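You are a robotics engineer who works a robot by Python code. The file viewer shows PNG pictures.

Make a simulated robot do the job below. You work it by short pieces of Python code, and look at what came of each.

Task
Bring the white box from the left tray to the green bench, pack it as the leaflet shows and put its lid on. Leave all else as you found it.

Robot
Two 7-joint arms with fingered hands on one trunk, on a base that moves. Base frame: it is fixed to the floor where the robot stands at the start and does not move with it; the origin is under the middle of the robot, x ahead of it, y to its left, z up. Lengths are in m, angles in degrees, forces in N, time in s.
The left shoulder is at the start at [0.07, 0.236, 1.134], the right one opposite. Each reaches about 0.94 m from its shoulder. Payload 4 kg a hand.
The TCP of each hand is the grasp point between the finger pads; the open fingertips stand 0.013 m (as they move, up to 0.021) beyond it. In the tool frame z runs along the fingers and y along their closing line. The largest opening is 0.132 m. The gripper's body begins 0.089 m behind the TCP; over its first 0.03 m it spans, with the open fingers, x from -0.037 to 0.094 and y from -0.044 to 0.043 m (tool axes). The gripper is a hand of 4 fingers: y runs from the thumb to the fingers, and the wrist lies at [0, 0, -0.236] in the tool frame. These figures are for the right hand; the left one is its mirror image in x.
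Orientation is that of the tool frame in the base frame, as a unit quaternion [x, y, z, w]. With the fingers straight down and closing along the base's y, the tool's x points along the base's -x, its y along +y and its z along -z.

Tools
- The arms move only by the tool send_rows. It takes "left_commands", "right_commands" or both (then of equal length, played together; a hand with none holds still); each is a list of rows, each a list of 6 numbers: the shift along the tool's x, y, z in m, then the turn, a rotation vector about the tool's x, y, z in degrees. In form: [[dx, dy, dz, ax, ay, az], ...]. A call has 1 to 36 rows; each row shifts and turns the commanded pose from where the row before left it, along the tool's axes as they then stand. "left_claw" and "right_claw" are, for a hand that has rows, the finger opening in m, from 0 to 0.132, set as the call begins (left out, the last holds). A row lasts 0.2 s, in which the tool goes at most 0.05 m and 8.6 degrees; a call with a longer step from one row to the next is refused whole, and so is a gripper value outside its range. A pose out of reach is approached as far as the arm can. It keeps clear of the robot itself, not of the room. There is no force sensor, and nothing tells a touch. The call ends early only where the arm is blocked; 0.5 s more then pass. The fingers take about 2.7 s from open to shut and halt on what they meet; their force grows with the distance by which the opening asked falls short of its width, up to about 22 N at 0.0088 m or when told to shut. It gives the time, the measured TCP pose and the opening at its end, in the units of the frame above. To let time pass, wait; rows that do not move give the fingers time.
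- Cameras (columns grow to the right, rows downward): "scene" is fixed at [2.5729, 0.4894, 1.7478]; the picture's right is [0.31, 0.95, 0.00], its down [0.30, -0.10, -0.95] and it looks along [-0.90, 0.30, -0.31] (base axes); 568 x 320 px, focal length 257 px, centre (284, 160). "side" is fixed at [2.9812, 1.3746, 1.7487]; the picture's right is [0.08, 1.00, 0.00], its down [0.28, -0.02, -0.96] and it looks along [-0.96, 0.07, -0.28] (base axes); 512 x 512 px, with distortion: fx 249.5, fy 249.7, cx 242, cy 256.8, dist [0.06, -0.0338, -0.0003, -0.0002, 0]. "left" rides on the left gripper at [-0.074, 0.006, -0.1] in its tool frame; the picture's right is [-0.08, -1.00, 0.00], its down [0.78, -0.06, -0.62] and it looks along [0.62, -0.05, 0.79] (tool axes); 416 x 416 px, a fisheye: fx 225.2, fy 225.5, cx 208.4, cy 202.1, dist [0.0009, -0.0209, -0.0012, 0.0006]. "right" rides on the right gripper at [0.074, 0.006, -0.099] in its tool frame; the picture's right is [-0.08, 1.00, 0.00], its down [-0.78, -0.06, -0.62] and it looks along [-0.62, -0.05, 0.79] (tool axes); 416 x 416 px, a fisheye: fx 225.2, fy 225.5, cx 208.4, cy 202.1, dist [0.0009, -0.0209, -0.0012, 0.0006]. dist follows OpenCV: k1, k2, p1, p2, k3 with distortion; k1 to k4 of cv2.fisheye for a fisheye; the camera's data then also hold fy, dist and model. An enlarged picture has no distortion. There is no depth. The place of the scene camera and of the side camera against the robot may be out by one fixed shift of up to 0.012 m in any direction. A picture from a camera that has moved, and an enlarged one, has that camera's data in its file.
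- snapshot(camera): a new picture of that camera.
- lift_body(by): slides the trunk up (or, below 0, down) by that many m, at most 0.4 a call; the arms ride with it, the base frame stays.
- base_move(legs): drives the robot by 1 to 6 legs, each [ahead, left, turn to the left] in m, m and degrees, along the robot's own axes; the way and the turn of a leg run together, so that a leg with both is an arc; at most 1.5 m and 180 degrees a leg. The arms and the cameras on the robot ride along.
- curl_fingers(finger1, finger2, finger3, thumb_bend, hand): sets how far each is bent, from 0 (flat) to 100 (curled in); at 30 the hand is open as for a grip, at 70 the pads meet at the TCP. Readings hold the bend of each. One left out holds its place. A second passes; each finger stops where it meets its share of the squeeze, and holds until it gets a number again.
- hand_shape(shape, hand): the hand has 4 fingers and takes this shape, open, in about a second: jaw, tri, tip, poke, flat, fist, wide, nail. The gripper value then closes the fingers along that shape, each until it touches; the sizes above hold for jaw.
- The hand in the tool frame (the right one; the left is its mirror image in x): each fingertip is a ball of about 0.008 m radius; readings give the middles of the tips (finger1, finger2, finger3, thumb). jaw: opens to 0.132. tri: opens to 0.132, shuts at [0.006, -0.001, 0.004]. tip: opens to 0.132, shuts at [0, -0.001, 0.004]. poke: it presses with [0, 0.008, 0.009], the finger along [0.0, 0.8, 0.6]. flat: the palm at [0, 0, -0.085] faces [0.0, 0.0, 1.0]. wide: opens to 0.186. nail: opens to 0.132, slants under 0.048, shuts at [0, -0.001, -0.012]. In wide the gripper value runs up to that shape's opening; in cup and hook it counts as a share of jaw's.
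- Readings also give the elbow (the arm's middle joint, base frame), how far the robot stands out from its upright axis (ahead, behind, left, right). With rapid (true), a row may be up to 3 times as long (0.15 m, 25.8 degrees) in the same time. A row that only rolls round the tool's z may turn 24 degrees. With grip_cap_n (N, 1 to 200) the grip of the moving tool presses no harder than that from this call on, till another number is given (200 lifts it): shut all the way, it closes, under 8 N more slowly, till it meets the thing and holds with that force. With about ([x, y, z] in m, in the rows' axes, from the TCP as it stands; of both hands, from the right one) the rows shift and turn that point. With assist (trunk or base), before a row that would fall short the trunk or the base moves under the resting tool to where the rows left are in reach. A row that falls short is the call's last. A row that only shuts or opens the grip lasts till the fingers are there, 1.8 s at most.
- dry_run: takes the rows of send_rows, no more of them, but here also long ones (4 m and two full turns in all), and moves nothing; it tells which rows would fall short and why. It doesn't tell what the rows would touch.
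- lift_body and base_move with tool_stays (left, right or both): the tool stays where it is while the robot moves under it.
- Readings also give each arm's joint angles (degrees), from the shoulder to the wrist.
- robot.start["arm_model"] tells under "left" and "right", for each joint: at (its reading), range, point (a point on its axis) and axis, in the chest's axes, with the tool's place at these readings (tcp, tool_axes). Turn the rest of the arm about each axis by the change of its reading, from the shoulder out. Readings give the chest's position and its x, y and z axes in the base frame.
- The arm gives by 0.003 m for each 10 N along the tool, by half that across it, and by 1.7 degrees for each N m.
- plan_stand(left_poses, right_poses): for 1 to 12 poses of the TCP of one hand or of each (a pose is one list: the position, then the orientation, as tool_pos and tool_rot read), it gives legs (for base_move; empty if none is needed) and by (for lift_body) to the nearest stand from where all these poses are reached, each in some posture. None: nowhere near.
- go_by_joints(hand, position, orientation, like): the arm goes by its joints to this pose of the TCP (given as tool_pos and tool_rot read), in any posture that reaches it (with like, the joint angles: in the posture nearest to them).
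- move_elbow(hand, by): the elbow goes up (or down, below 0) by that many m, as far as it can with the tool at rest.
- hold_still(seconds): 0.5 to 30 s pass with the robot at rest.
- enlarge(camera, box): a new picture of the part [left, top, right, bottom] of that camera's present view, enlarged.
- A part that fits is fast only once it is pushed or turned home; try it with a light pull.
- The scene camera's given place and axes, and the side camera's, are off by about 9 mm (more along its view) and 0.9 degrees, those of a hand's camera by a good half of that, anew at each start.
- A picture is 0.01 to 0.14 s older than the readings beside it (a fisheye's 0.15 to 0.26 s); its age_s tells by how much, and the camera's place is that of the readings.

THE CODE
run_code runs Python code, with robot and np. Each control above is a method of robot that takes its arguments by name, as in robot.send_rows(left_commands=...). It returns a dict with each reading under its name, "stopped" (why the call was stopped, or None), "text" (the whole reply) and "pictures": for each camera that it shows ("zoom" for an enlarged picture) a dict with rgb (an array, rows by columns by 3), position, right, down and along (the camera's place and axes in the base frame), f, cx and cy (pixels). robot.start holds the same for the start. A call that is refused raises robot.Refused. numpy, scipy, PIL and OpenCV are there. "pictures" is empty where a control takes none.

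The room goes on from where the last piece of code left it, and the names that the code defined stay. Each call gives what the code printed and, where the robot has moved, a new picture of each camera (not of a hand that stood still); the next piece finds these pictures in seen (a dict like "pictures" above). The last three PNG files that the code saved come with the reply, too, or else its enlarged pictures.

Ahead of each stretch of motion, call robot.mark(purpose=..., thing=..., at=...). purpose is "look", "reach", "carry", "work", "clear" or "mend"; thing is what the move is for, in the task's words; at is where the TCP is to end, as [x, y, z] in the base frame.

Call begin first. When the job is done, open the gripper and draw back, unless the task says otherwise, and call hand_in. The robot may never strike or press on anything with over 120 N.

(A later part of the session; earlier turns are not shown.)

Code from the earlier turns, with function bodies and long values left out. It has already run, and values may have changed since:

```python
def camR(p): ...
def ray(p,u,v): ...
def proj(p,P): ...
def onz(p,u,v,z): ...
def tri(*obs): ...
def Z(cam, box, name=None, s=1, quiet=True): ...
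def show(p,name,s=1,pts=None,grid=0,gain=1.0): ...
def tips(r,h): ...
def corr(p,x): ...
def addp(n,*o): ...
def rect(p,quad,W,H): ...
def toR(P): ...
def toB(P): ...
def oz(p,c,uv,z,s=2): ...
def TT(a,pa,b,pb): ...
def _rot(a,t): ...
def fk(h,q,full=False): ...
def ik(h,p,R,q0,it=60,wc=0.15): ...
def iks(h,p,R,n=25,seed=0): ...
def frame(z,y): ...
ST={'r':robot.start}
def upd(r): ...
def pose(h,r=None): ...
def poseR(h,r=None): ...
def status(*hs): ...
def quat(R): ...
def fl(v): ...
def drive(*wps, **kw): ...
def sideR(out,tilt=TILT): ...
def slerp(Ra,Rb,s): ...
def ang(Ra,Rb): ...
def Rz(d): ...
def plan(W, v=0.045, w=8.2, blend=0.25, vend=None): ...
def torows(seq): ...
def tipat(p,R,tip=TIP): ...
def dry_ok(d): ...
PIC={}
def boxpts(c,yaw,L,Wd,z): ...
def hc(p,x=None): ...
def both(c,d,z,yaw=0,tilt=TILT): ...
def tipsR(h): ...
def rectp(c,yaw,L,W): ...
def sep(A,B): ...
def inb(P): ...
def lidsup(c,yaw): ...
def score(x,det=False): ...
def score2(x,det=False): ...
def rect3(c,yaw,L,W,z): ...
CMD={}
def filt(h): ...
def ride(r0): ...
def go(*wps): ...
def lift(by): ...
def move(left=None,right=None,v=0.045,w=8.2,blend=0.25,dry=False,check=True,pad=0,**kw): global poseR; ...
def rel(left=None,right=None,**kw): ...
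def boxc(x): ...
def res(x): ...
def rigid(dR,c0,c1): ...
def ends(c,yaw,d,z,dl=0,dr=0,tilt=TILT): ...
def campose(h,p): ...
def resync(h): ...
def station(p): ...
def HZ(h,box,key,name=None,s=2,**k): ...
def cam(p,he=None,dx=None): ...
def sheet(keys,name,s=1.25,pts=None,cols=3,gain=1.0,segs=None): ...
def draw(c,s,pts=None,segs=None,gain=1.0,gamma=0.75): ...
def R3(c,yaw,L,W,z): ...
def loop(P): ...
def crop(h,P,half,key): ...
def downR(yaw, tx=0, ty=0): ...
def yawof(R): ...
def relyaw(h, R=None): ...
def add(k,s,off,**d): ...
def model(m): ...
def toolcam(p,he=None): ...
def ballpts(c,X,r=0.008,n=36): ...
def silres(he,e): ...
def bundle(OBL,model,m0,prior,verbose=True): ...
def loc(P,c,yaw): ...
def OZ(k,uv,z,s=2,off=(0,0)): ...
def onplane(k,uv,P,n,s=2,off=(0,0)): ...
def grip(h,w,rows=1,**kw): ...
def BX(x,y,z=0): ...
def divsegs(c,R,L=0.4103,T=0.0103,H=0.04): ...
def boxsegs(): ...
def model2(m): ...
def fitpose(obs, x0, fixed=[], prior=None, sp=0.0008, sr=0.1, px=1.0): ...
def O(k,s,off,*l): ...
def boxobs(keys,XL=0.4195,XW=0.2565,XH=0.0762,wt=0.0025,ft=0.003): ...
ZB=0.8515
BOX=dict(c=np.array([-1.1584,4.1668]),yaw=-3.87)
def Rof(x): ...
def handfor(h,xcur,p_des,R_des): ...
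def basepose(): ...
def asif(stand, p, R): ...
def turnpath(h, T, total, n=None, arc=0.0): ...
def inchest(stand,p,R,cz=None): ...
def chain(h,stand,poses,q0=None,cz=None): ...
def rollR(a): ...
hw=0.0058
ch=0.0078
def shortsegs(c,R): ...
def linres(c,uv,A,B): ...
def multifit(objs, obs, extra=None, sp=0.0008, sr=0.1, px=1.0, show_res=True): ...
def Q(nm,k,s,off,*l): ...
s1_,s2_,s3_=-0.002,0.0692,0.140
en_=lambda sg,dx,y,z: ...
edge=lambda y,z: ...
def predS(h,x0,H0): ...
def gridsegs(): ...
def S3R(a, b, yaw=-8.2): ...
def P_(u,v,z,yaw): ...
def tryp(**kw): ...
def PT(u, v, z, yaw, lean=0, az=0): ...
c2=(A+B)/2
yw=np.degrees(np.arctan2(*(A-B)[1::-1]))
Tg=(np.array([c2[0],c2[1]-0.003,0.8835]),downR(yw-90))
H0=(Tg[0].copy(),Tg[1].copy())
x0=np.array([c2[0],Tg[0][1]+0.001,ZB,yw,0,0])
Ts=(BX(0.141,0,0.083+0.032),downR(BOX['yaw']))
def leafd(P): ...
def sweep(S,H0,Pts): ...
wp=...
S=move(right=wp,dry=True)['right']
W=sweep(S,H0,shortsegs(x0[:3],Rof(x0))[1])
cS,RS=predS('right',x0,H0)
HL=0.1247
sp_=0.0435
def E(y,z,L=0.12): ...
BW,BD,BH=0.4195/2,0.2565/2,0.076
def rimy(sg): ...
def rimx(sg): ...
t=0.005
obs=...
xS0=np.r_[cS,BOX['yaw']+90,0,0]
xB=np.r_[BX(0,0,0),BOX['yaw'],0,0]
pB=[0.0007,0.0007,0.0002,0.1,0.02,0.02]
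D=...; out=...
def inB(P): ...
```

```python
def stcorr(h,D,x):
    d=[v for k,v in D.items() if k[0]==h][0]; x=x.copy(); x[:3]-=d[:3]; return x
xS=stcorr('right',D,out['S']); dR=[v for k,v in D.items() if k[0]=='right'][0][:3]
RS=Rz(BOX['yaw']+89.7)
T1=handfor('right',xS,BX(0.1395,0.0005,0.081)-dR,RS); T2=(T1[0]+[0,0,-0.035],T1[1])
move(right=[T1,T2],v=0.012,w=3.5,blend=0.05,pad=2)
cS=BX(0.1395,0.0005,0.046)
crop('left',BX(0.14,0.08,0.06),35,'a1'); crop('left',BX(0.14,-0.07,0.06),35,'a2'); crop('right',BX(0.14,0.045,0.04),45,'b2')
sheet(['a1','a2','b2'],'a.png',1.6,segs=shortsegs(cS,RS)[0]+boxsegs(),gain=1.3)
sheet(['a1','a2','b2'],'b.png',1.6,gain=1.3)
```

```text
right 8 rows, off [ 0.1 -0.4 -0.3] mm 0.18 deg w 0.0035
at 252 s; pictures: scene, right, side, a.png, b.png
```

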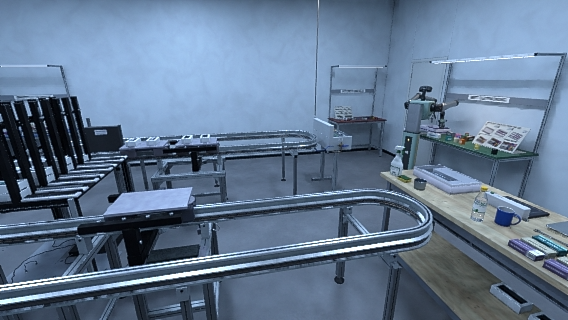

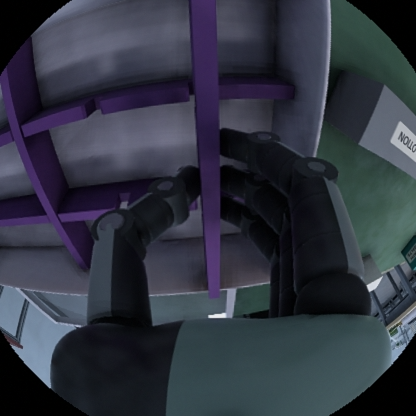

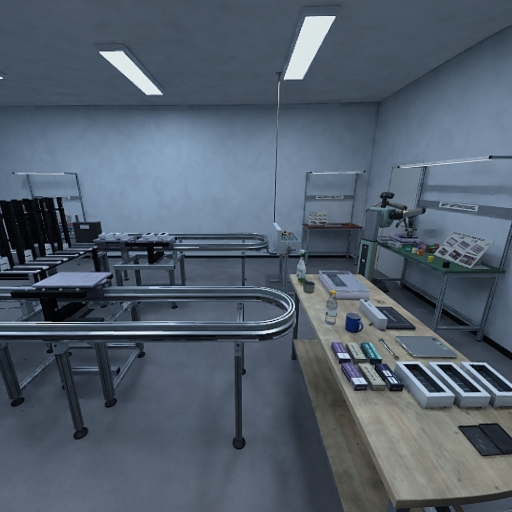

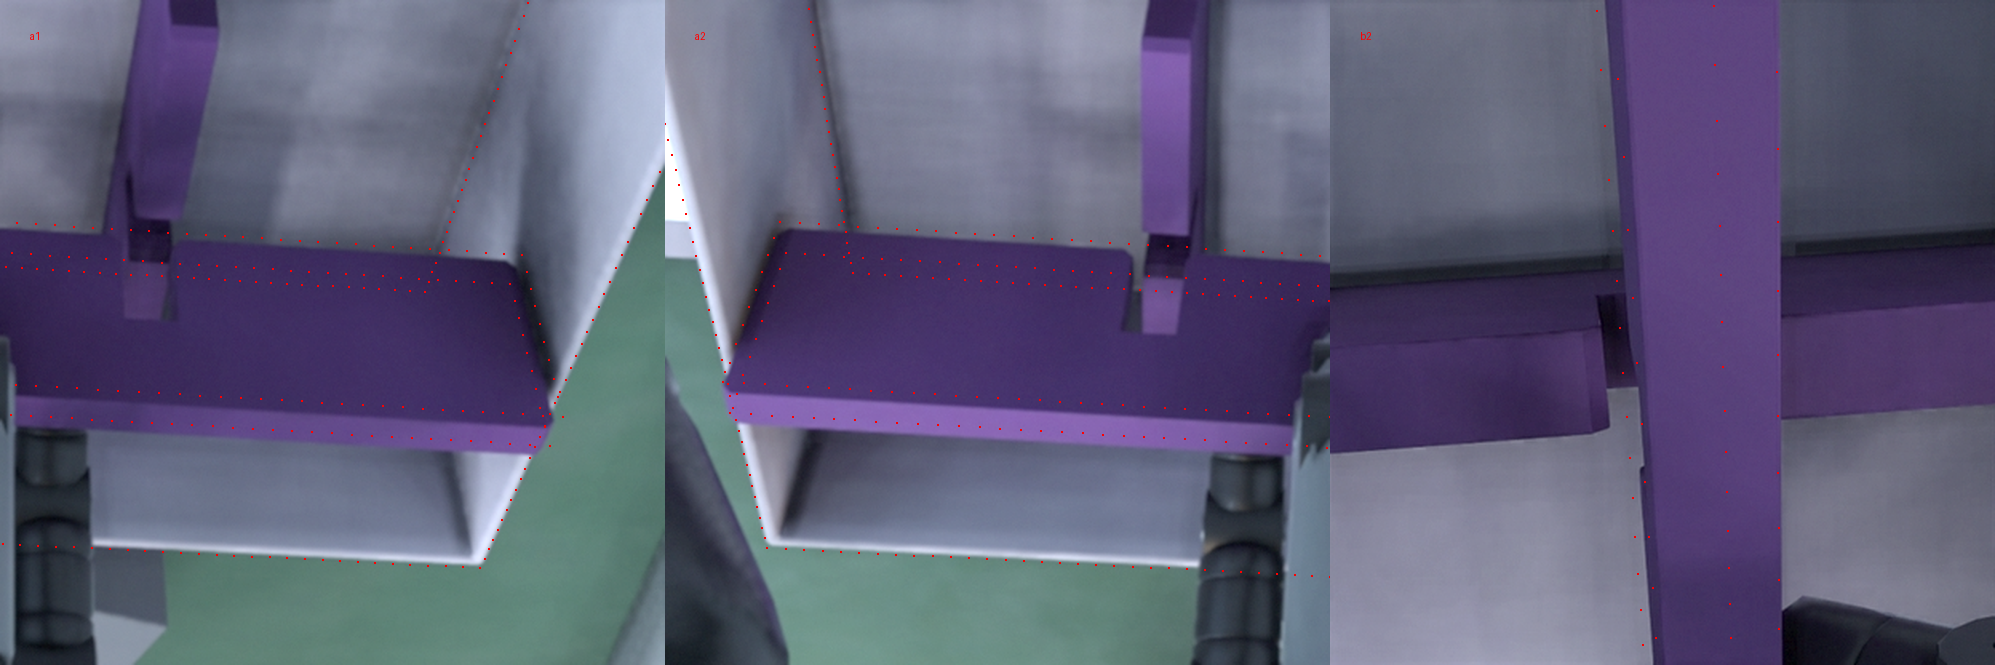

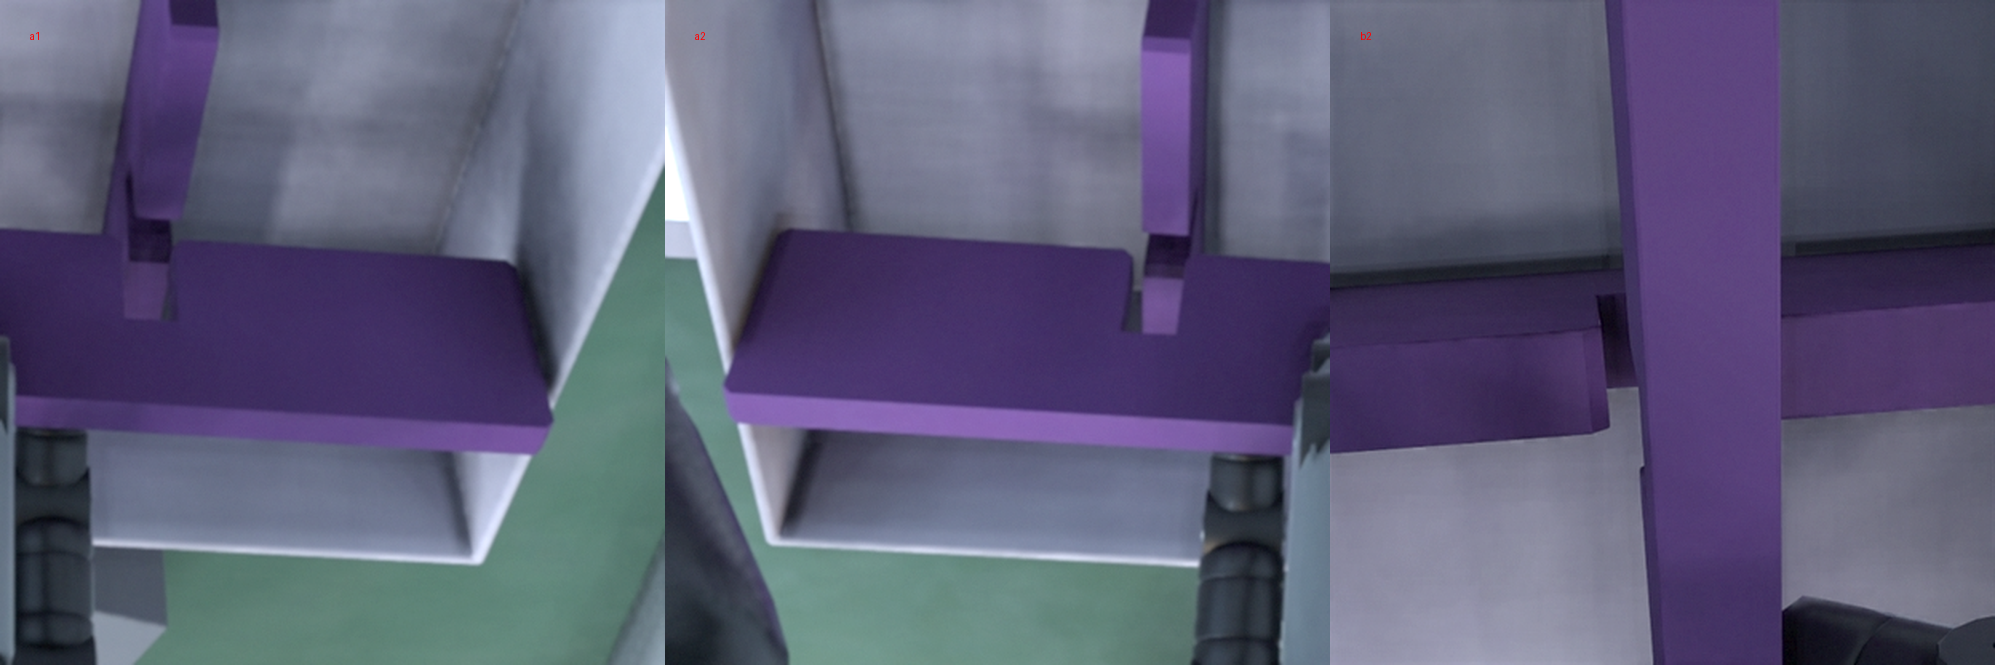

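```python
dx=Rz(BOX['yaw'])@np.array([-0.0013,0.0004,0])
rel(right=[dx+[0,0,-0.003],dx+[0,0,-0.034]],v=0.008,pad=1)
cS=BX(0.139,0.0002,0.013)
crop('left',BX(0.14,0.08,0.04),35,'a1'); crop('left',BX(0.14,-0.07,0.04),35,'a2'); crop('right',BX(0.14,0.045,0.04),55,'b2')
sheet(['a1','a2','b2'],'a.png',1.6,segs=shortsegs(cS,RS)[0]+boxsegs(),gain=1.3)
```

```text
right 7 rows, off [ 0.9 -2.   0. ] mm 0.15 deg w 0.0035
at 254 s; pictures: scene, right, side, a.png
```

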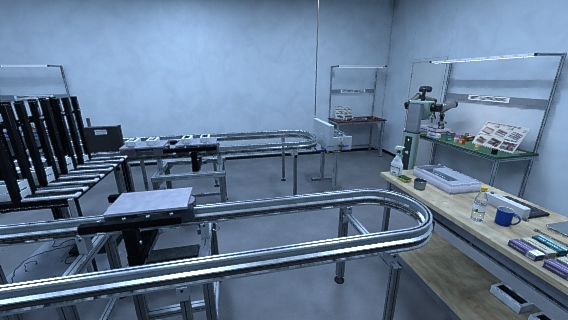

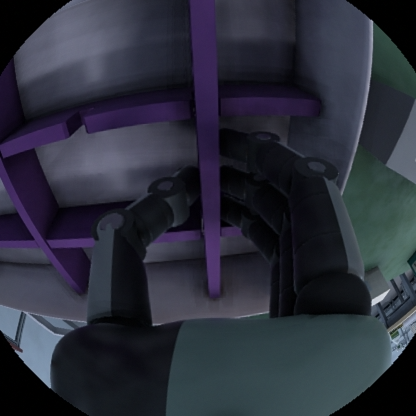

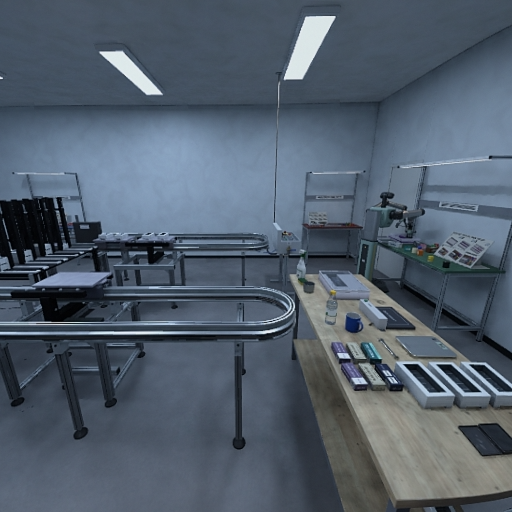

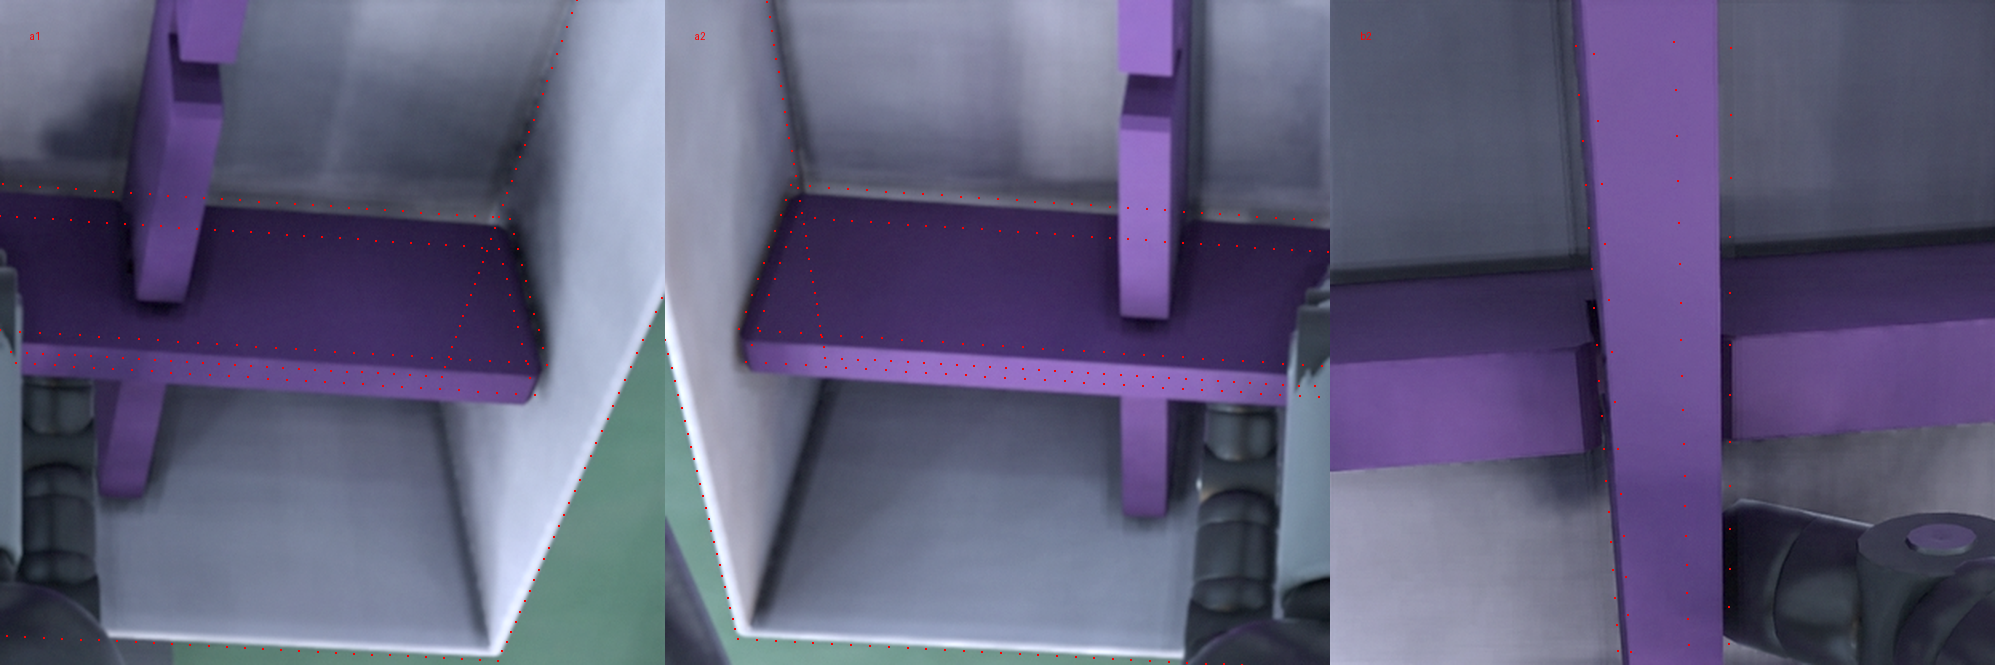

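```python
rel(right=[0,0,-0.0115],v=0.006,pad=1)
crop('left',BX(0.14,0.0,0.04),55,'a1'); crop('right',BX(0.14,0.045,0.04),55,'b2')
sheet(['a1','b2'],'a.png',1.8,gain=1.3)
# sphere model of the right hand (tool frame)
def handsph(w=0.03,h='right'):
    tp=w/2+0.008; kn=0.047+0.25*w; md=0.028+0.37*w; L=[]
    for x in(-0.023,0,0.023): L+=[(x,tp,0.005,0.008),(x,md,-0.014,0.011),(x,kn-0.003,-0.043,0.011),(x,0.04,-0.07,0.011)]
    L+=[(0,-tp-0.002,0.004,0.010),(0,-md-0.002,-0.014,0.012),(0,-kn,-0.043,0.011),(0,-0.042,-0.07,0.012)]
    L+=[(x,y,z,0.02) for x in(-0.02,0.02) for y in(-0.025,0.025) for z in(-0.105,-0.125)]
    L+=[(0.075,y,-0.103,0.02) for y in(-0.003,0.015)]+[(0.05,0.005,-0.115,0.02)]
    L+=[(0,0,z,0.042) for z in(-0.16,-0.19)]+[(0,0,-0.236,0.052)]
    L=np.array(L); 
    if h=='left': L[:,0]*=-1
    return L
def clear3(p,R,w=0.03,elb=None):
    L=handsph(w); W=L[:,:3]@R.T+p; r=L[:,3]; o=dict(wall=(4.38-W[:,1]-r).min(),bench=(W[:,2]-r-ZB).min(),leaf=(leafd(W)-r).min())
    if elb is not None:
        F=np.linspace(W[-1],elb,20); o['fore']=(leafd(F)-0.05).min()
    return {k:round(float(v),4) for k,v in o.items()}
for a,b in((22,25),(22,20),(18,22),(25,22)):
    R=S3R(a,b); tip=np.array([-0.2963,4.3297-0.003,ZB+0.028]); p=tip-R[:,2]*0.0045
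    q,err,mg=ik('right',*inchest(basepose(),p,R),[70,70,-90,55,-55,-20,-80]); E_=fk('right',q,True)[2][3]; elb=Rz(basepose()[2])@E_+[*basepose()[:2],ST['r']['chest position'][2]]
    print(a,b,q.round(0),round(err,4),elb.round(3),clear3(p,R,0.03,elb))
```

```text
right 4 rows, off [ 0.2 -0.4  2.9] mm 0.12 deg w 0.0035
22 25 [ 58.  76. -78.  56. -53. -24. -79.] 0.0 [-0.448  3.969  1.248] {'wall': 0.0054, 'bench': 0.002, 'leaf': 0.032, 'fore': 0.0135}
22 20 [ 58.  78. -78.  56. -52. -17. -81.] 0.0 [-0.442  3.962  1.253] {'wall': 0.0065, 'bench': 0.0037, 'leaf': 0.0134, 'fore': -0.0039}
18 22 [ 62.  74. -79.  49. -57. -19. -84.] 0.0 [-0.459  3.982  1.247] {'wall': 0.0019, 'bench': 0.0043, 'leaf': 0.0273, 'fore': 0.0054}
25 22 [ 55.  80. -77.  60. -48. -21. -78.] 0.0 [-0.436  3.953  1.255] {'wall': 0.0093, 'bench': 0.0021, 'leaf': 0.0166, 'fore': 0.0028}
at 255 s; pictures: scene, right, side, a.png
```

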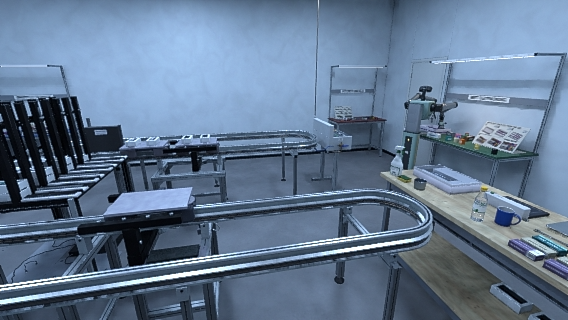

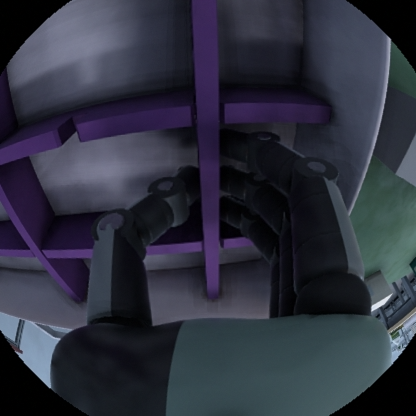

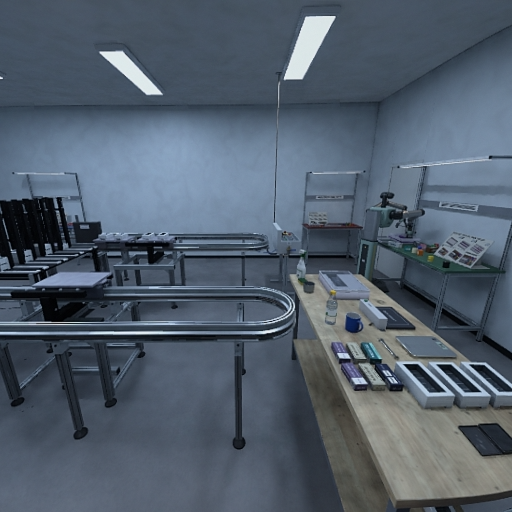

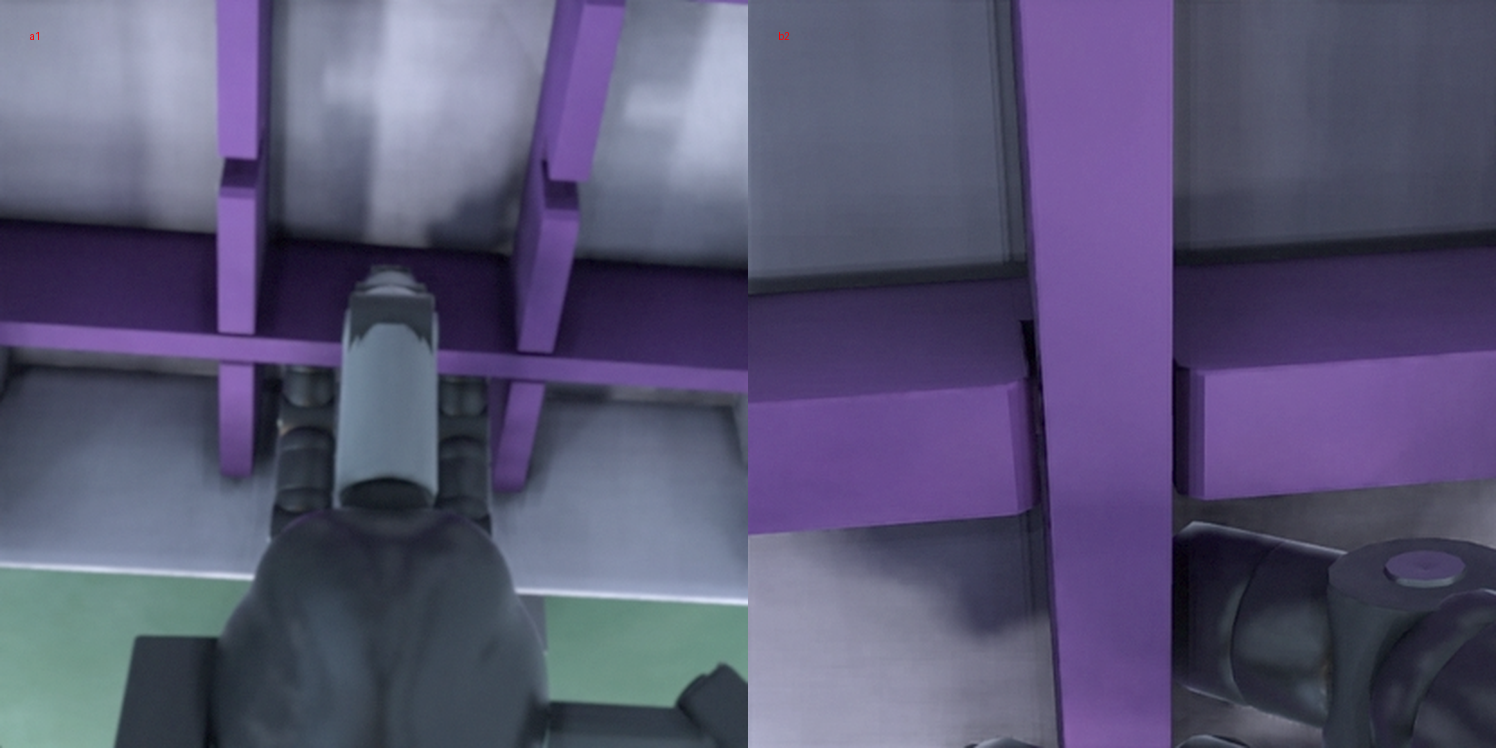

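```python
robot.mark(purpose='clear',thing='cross divider',at=fl(toB(CMD['right'][0]+[0,0,0.11])))
grip('right',0.03)
p,R=CMD['right']; R3_=S3R(22,25)
wp=[(p+[0,0,0.035],R),(p+[0.005,0,0.115],R),PT(-0.80,4.21,1.01,-45,15,80),(np.array([-0.60,4.26,1.0]),slerp(PT(0,0,0,-75,20,70)[1],R3_,0.5)),(np.array([-0.44,4.295,0.975]),R3_)]
tipS3=np.array([-0.2963,4.3297-0.003,ZB+0.028]); pg=tipS3-R3_[:,2]*0.0045
print(tryp(right=wp+[(pg+[-0.02,-0.008,0.045],R3_),(pg,R3_)]))
robot.mark(purpose='reach',thing='cross divider',at=fl(toB(pg)))
move(right=wp,pad=2); status()
HZ('right',None,'r28'); crop('right',np.array([-0.40,4.345,0.87]),60,'r28a'); crop('right',np.array([-0.30,4.33,0.87]),80,'r28b')
sheet(['r28','r28a','r28b'],'a.png',1.6,gain=1.4,segs=shortsegs(np.array([-0.2963,4.3297,ZB]),Rz(-8.2))[0]+[((-0.6,4.37,ZB),(-0.1,4.37,ZB))])
```

```text
right w 0.0281 [61.0, 61.0, 61.0, 62.0] [[0.0232, 0.0237, 0.0044], [0.0001, 0.0227, 0.0046], [-0.023, 0.0229, 0.0061], [-0.0002, -0.0241, 0.0037]]
OK
right 21 rows, off [-0.4  0.5  0.7] mm 0.28 deg w 0.0279
t 261.1 base(room) [-0.9197  3.6139] 110.65 chest z 1.3015
left [-1.2683  4.1745  1.0511] y [-0.0669 -0.9978  0.0018] z [ 0.002 -0.002 -1.   ] w 0.1318 bend [30.0, 29.0, 30.0, 27.0] 
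    q [116.0, 10.5, -130.5, 70.7, -64.3, 35.6, -55.5] elb [-1.3125  3.883   1.4335]
right [-0.4404  4.2955  0.9757] y [-0.1327 -0.9183 -0.373 ] z [ 0.4704  0.2729 -0.8392] w 0.0279 bend [61.0, 61.0, 61.0, 62.0] 
    q [115.2, 77.9, -129.7, 90.4, -76.1, -28.0, -44.4] elb [-0.4459  3.9747  1.3218]
at 261 s; pictures: scene, right, side, a.png
```

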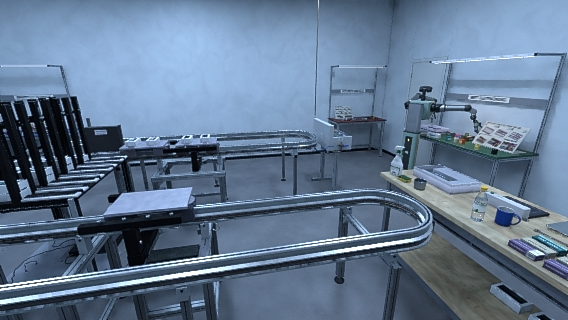

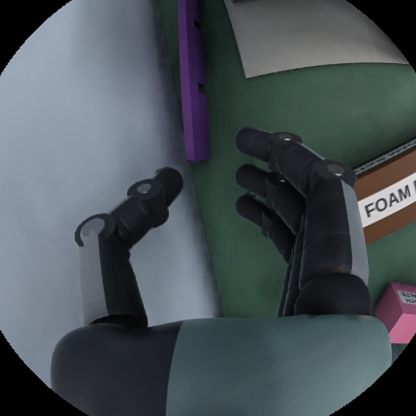

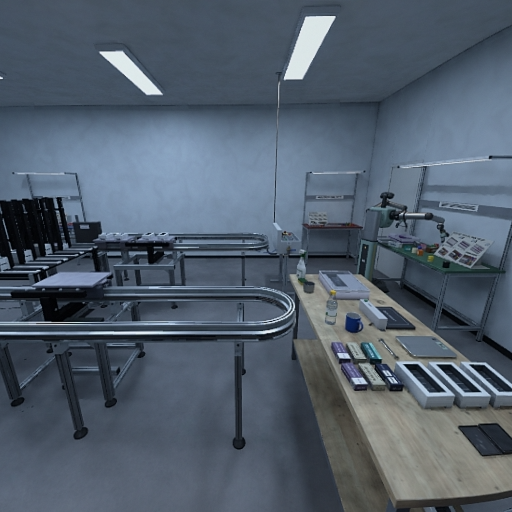

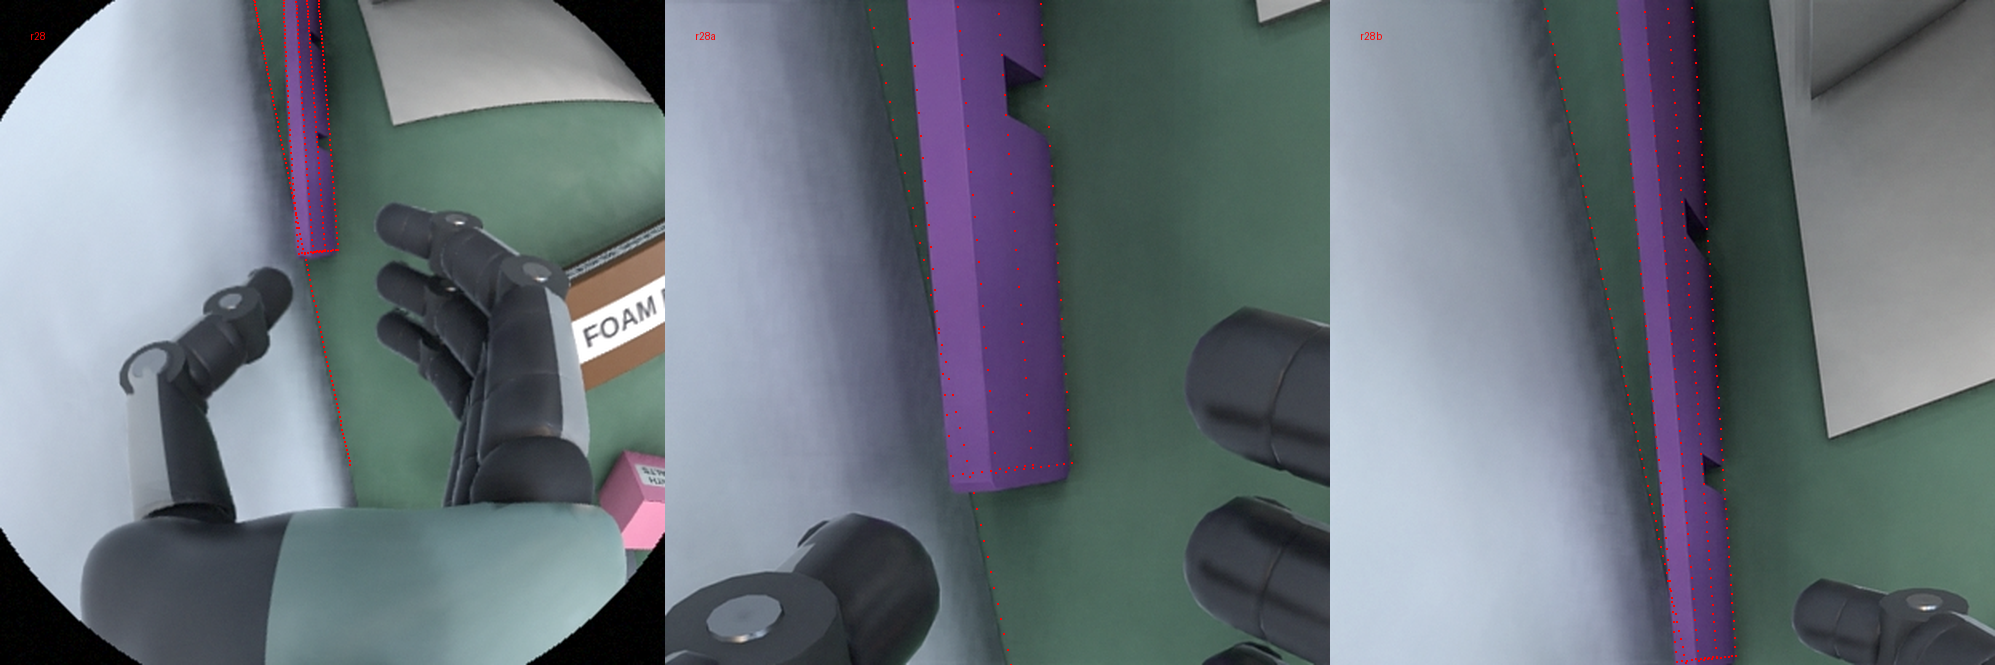

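```python
obs=Q('S','r28a',1.6,665,((950,482),(-HL+.002,t,.04)),((990,482),(-HL+.002,-t,.04)),((993,490),(-HL,-t,.038)),((1066,478),(-HL,-t,.002)),((1007,114),(-sp_-hw,-t,.02)),((1004,54),(-sp_+hw,-t,.02)),((908,0),E(t,.04)),((952,0),E(-t,.04)),((1040,0),E(-t,0)))
obs+=Q('S','r28b',1.6,1330,((1687,232),(sp_-hw,-t,.02)),((1685,199),(sp_+hw,-t,.02)),((1617,0),E(t,.04)),((1646,0),E(-t,.04)),((1692,0),E(-t,0)))
o3,_,D3=multifit({'S':(np.array([-0.30,4.33,ZB,-8.2,0,0]),[.01,.01,.0003,5,.02,.02])},obs,px=1.3,sp=0.0003,sr=0.03)
x3=o3['S']; print(x3)
print(tri((cam('sc2'),(1260-965)/1.7,74/1.7),(cam('sd3'),(1410-870)/1.7,64/1.7)))
print(tri((cam('sc2'),(1793-965)/1.7,165/1.7),(cam('sd1'),(1650-965)/1.7,146/1.7)))
for b in(24,27):
    R3_=S3R(22,b,x3[3]); tipS3=x3[:3]+Rz(x3[3])@[0,-0.003,0.029]; pg=tipS3-R3_[:,2]*0.0045
    for d in([-0.09,-0.015,0.075],[-0.05,-0.012,0.06],[-0.018,-0.008,0.04],[0,0,0]):
        print(b,d,clear3(pg+d,R3_,0.028,np.array([-0.45,3.975,1.30])))
```

```text
S in box mm [845.6 221.1   0. ] yaw -4.85 pitch,roll [-0. -0.] sd [0.4 0.4 0.3] [0.16 0.02 0.02]
stations [('right', array([-0., -0., -0.]), array([ 0., -0.,  0.]))]
big []
[-0.2998  4.3304  0.8515 -8.7212 -0.0001 -0.0008]
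(array([-0.343 ,  4.2397,  1.1493]), [0.0006, 0.0006])
(array([0.2091, 4.2358, 1.1453]), [0.0013, 0.0013])
24 [-0.09, -0.015, 0.075] {'wall': 0.0203, 'bench': 0.0787, 'leaf': 0.0417, 'fore': 0.0945}
24 [-0.05, -0.012, 0.06] {'wall': 0.0173, 'bench': 0.0637, 'leaf': 0.0475, 'fore': 0.057}
24 [-0.018, -0.008, 0.04] {'wall': 0.0133, 'bench': 0.0437, 'leaf': 0.0307, 'fore': 0.0278}
24 [0, 0, 0] {'wall': 0.0053, 'bench': 0.0037, 'leaf': 0.0319, 'fore': 0.014}
27 [-0.09, -0.015, 0.075] {'wall': 0.0195, 'bench': 0.0777, 'leaf': 0.0445, 'fore': 0.1028}
27 [-0.05, -0.012, 0.06] {'wall': 0.0165, 'bench': 0.0627, 'leaf': 0.0474, 'fore': 0.0665}
27 [-0.018, -0.008, 0.04] {'wall': 0.0125, 'bench': 0.0427, 'leaf': 0.043, 'fore': 0.0377}
27 [0, 0, 0] {'wall': 0.0045, 'bench': 0.0027, 'leaf': 0.0437, 'fore': 0.0237}
at 261 s; pictures: none, as the robot has not moved
```

```python
R3_=S3R(22,26,x3[3]); tipS3=x3[:3]+Rz(x3[3])@[0,-0.003,0.029]; pg=tipS3-R3_[:,2]*0.0045
move(right=[(pg+[-0.06,-0.014,0.062],R3_),(pg+[-0.016,-0.006,0.036],R3_)],v=0.03,pad=2); status()
el=toR(np.array(ST['r']['right_elbow'])) if 'right_elbow' in ST['r'] else None; print([k for k in ST['r'] if 'elb' in k], el)
PIC['sd5']=Z('side',[420,205,465,250]); PIC['sc5']=Z('scene',[465,102,519,136]); crop('right',x3[:3],90,'r29a')
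import time; time.sleep(0.2)
sheet(['sd5','sc5','r29a'],'b.png',1.3,gain=1.3)
```

```text
right 8 rows, off [-1.3  1.7  1.2] mm 0.41 deg w 0.0279
t 262.9 base(room) [-0.9197  3.6139] 110.65 chest z 1.301
left [-1.2684  4.1743  1.0512] y [-0.0649 -0.9979  0.0018] z [ 0.002 -0.002 -1.   ] w 0.1318 bend [30.0, 29.0, 30.0, 27.0] 
    q [116.1, 10.5, -130.5, 70.7, -64.3, 35.6, -55.5] elb [-1.3162  3.8868  1.4352]
right [-0.3198  4.3219  0.9215] y [-0.1343 -0.9184 -0.3721] z [ 0.4853  0.2664 -0.8328] w 0.0279 bend [61.0, 61.0, 61.0, 62.0] 
    q [100.5, 78.7, -126.1, 68.1, -56.6, -21.0, -65.3] elb [-0.447   3.9741  1.2974]
['left_elbow', 'right_elbow'] [-0.447   3.9741  1.2974]
at 263 s; pictures: scene, right, side
```

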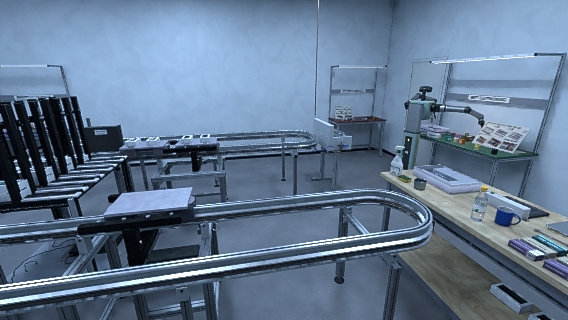

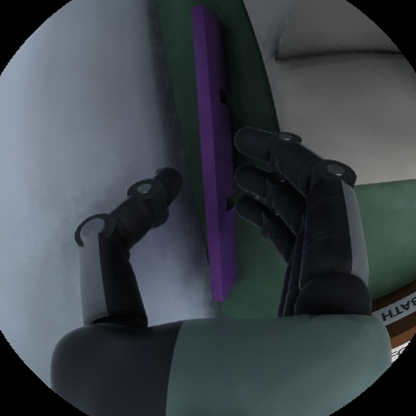

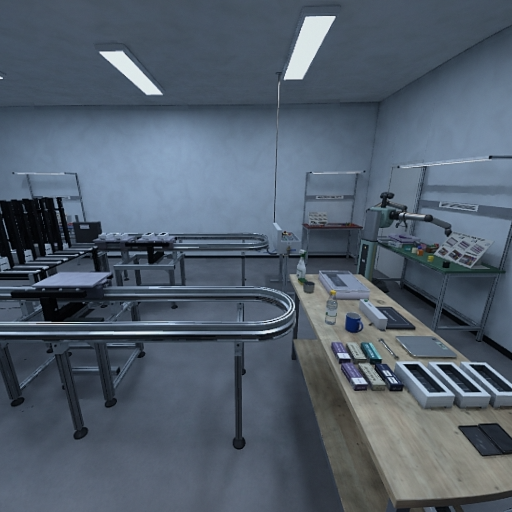

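```python
sheet(['sd5','sc5','r29a'],'c.png',1.25,gain=1.3)
print(clear3(*CMD['right'],0.028,el), clear3(pg,R3_,0.028,el+[0,0,-0.015]))
```

```text
{'wall': 0.0098, 'bench': 0.0396, 'leaf': 0.0397, 'fore': 0.0332} {'wall': 0.0048, 'bench': 0.003, 'leaf': 0.0398, 'fore': 0.0202}
at 263 s; pictures: none, as the robot has not moved
```

```python
sheet(['sd5','sc5','r29a'],'c.png',1.6,gain=1.3,cols=2)
```

```text
at 263 s; pictures: c.png
```

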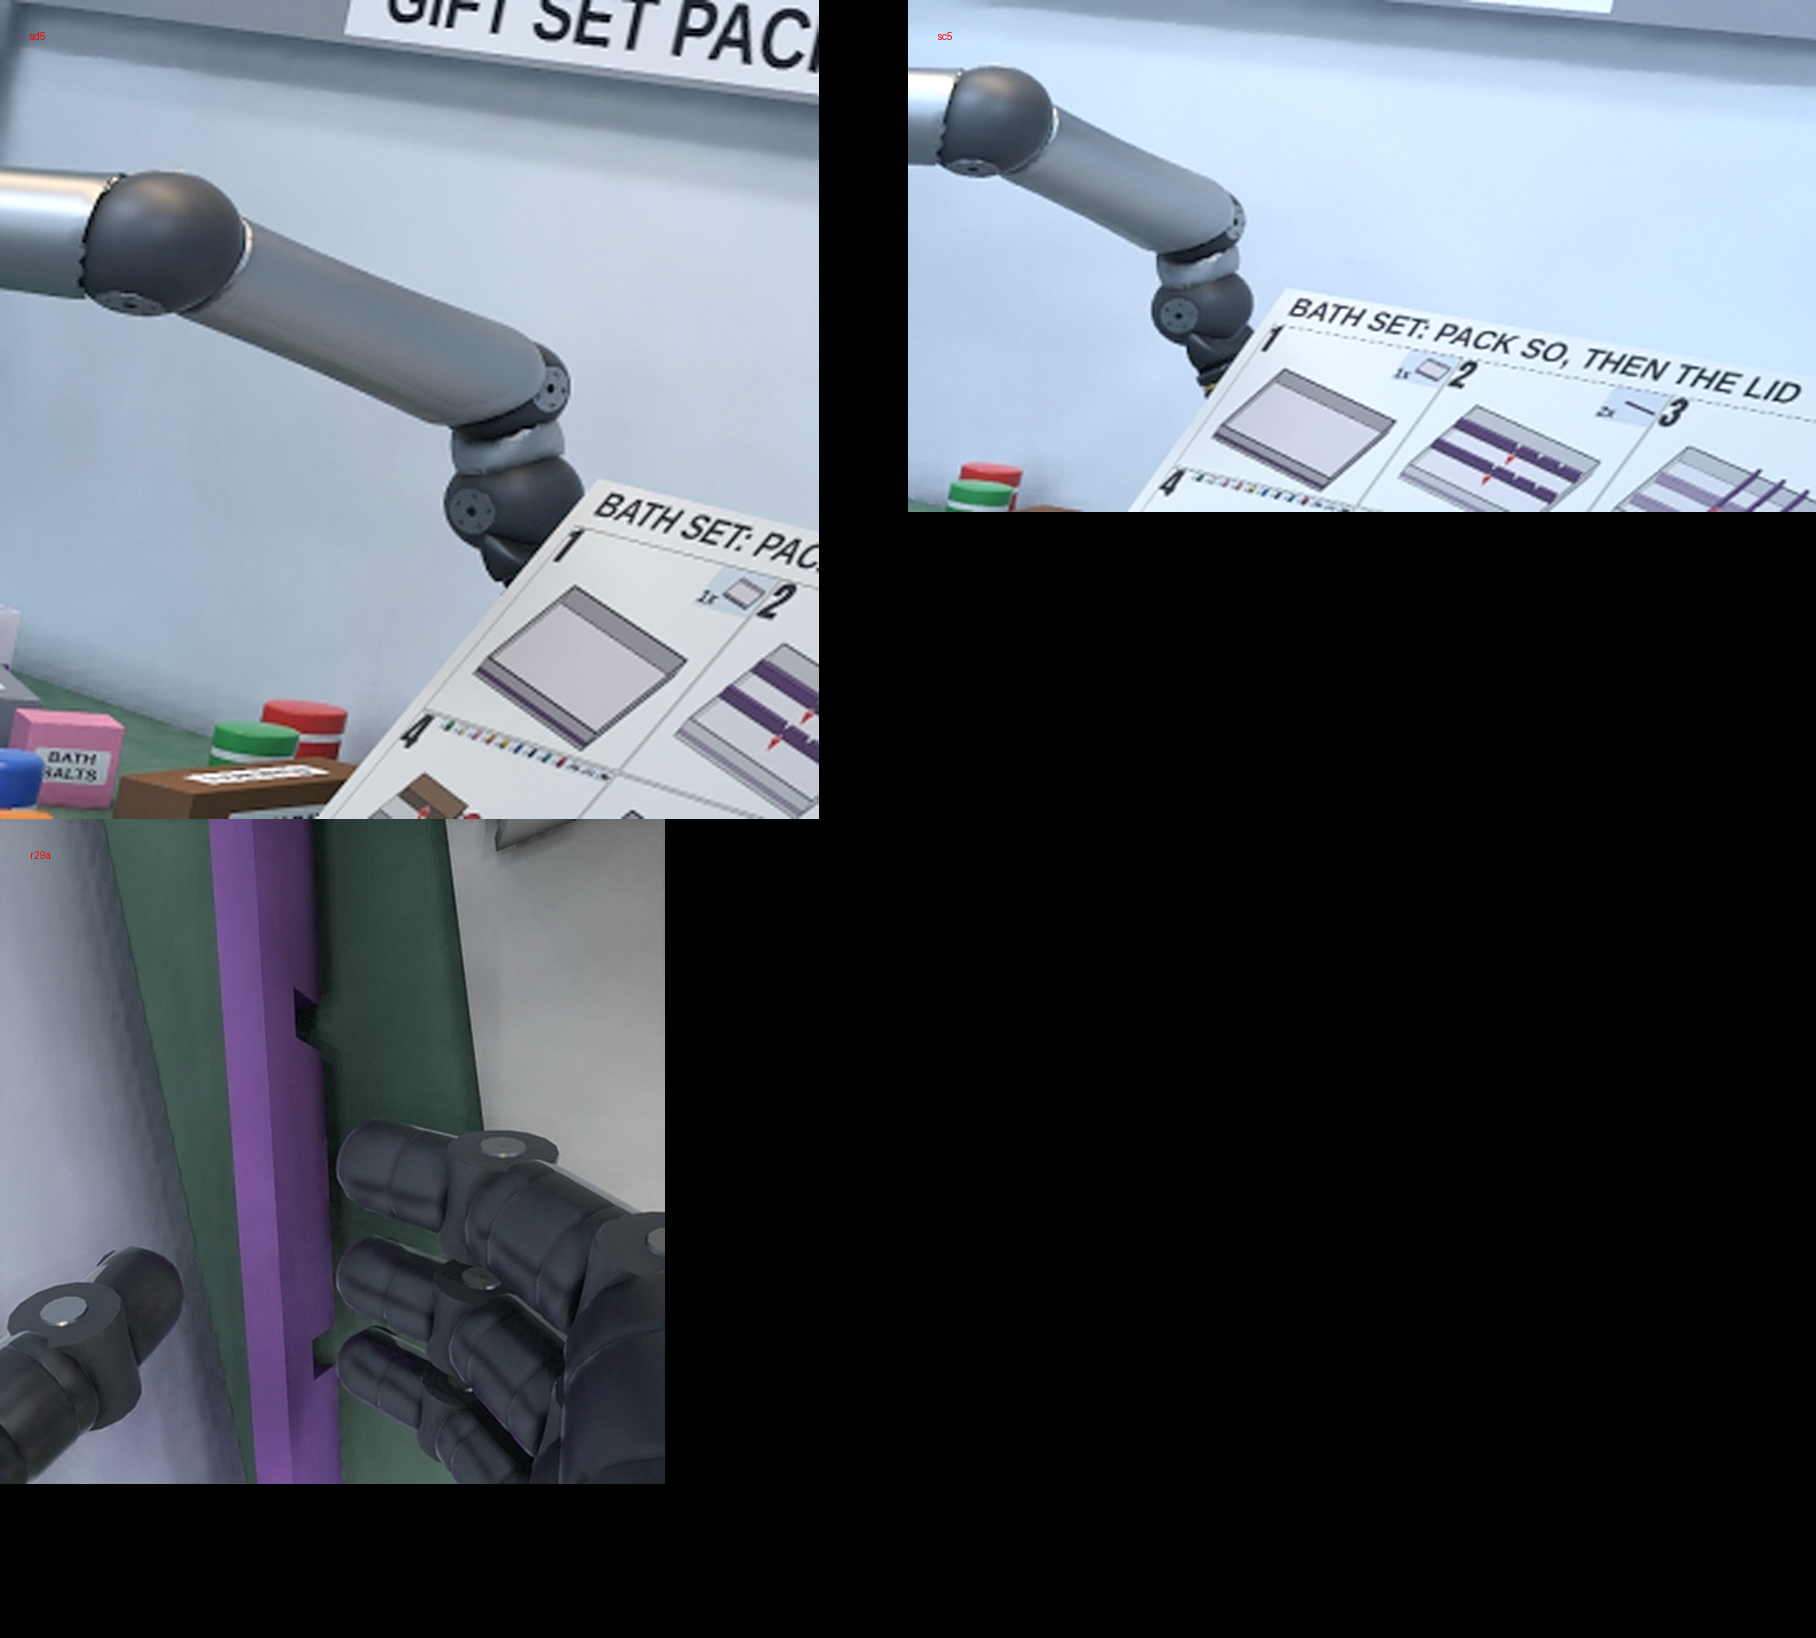

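```python
move(right=[(pg+[-0.008,0.0,0.02],R3_),(pg,R3_)],v=0.012,pad=1)
crop('right',x3[:3]+[0,0,0.03],100,'r30a')
grip('right',0.0)
crop('right',x3[:3]+[0,0,0.03],100,'r30b'); HZ('right',None,'r30c')
sheet(['r30a','r30b','r30c'],'a.png',1.55,gain=1.6); status()
```

```text
right 6 rows, off [ 2.   0.  -0.8] mm 0.35 deg w 0.0279
right w 0.0046 [68.0, 68.0, 68.0, 69.0] [[0.0227, 0.0119, 0.0059], [0.0002, 0.0107, 0.0049], [-0.0228, 0.0104, 0.0048], [0.0, -0.0134, 0.0041]]
t 265.6 base(room) [-0.9197  3.6139] 110.65 chest z 1.301
left [-1.2682  4.1747  1.0511] y [-0.0649 -0.9979  0.0018] z [ 0.002 -0.002 -1.   ] w 0.1318 bend [30.0, 29.0, 30.0, 27.0] 
    q [116.1, 10.5, -130.5, 70.7, -64.3, 35.6, -55.5] elb [-1.3162  3.8868  1.4352]
right [-0.3003  4.3259  0.8834] y [-0.1362 -0.918  -0.3725] z [ 0.4855  0.2659 -0.8328] w 0.0046 bend [68.0, 68.0, 68.0, 69.0] 
    q [92.7, 75.0, -127.3, 61.2, -49.1, -15.7, -64.8] elb [-0.4573  3.9908  1.2903]
at 266 s; pictures: scene, right, side, a.png
```

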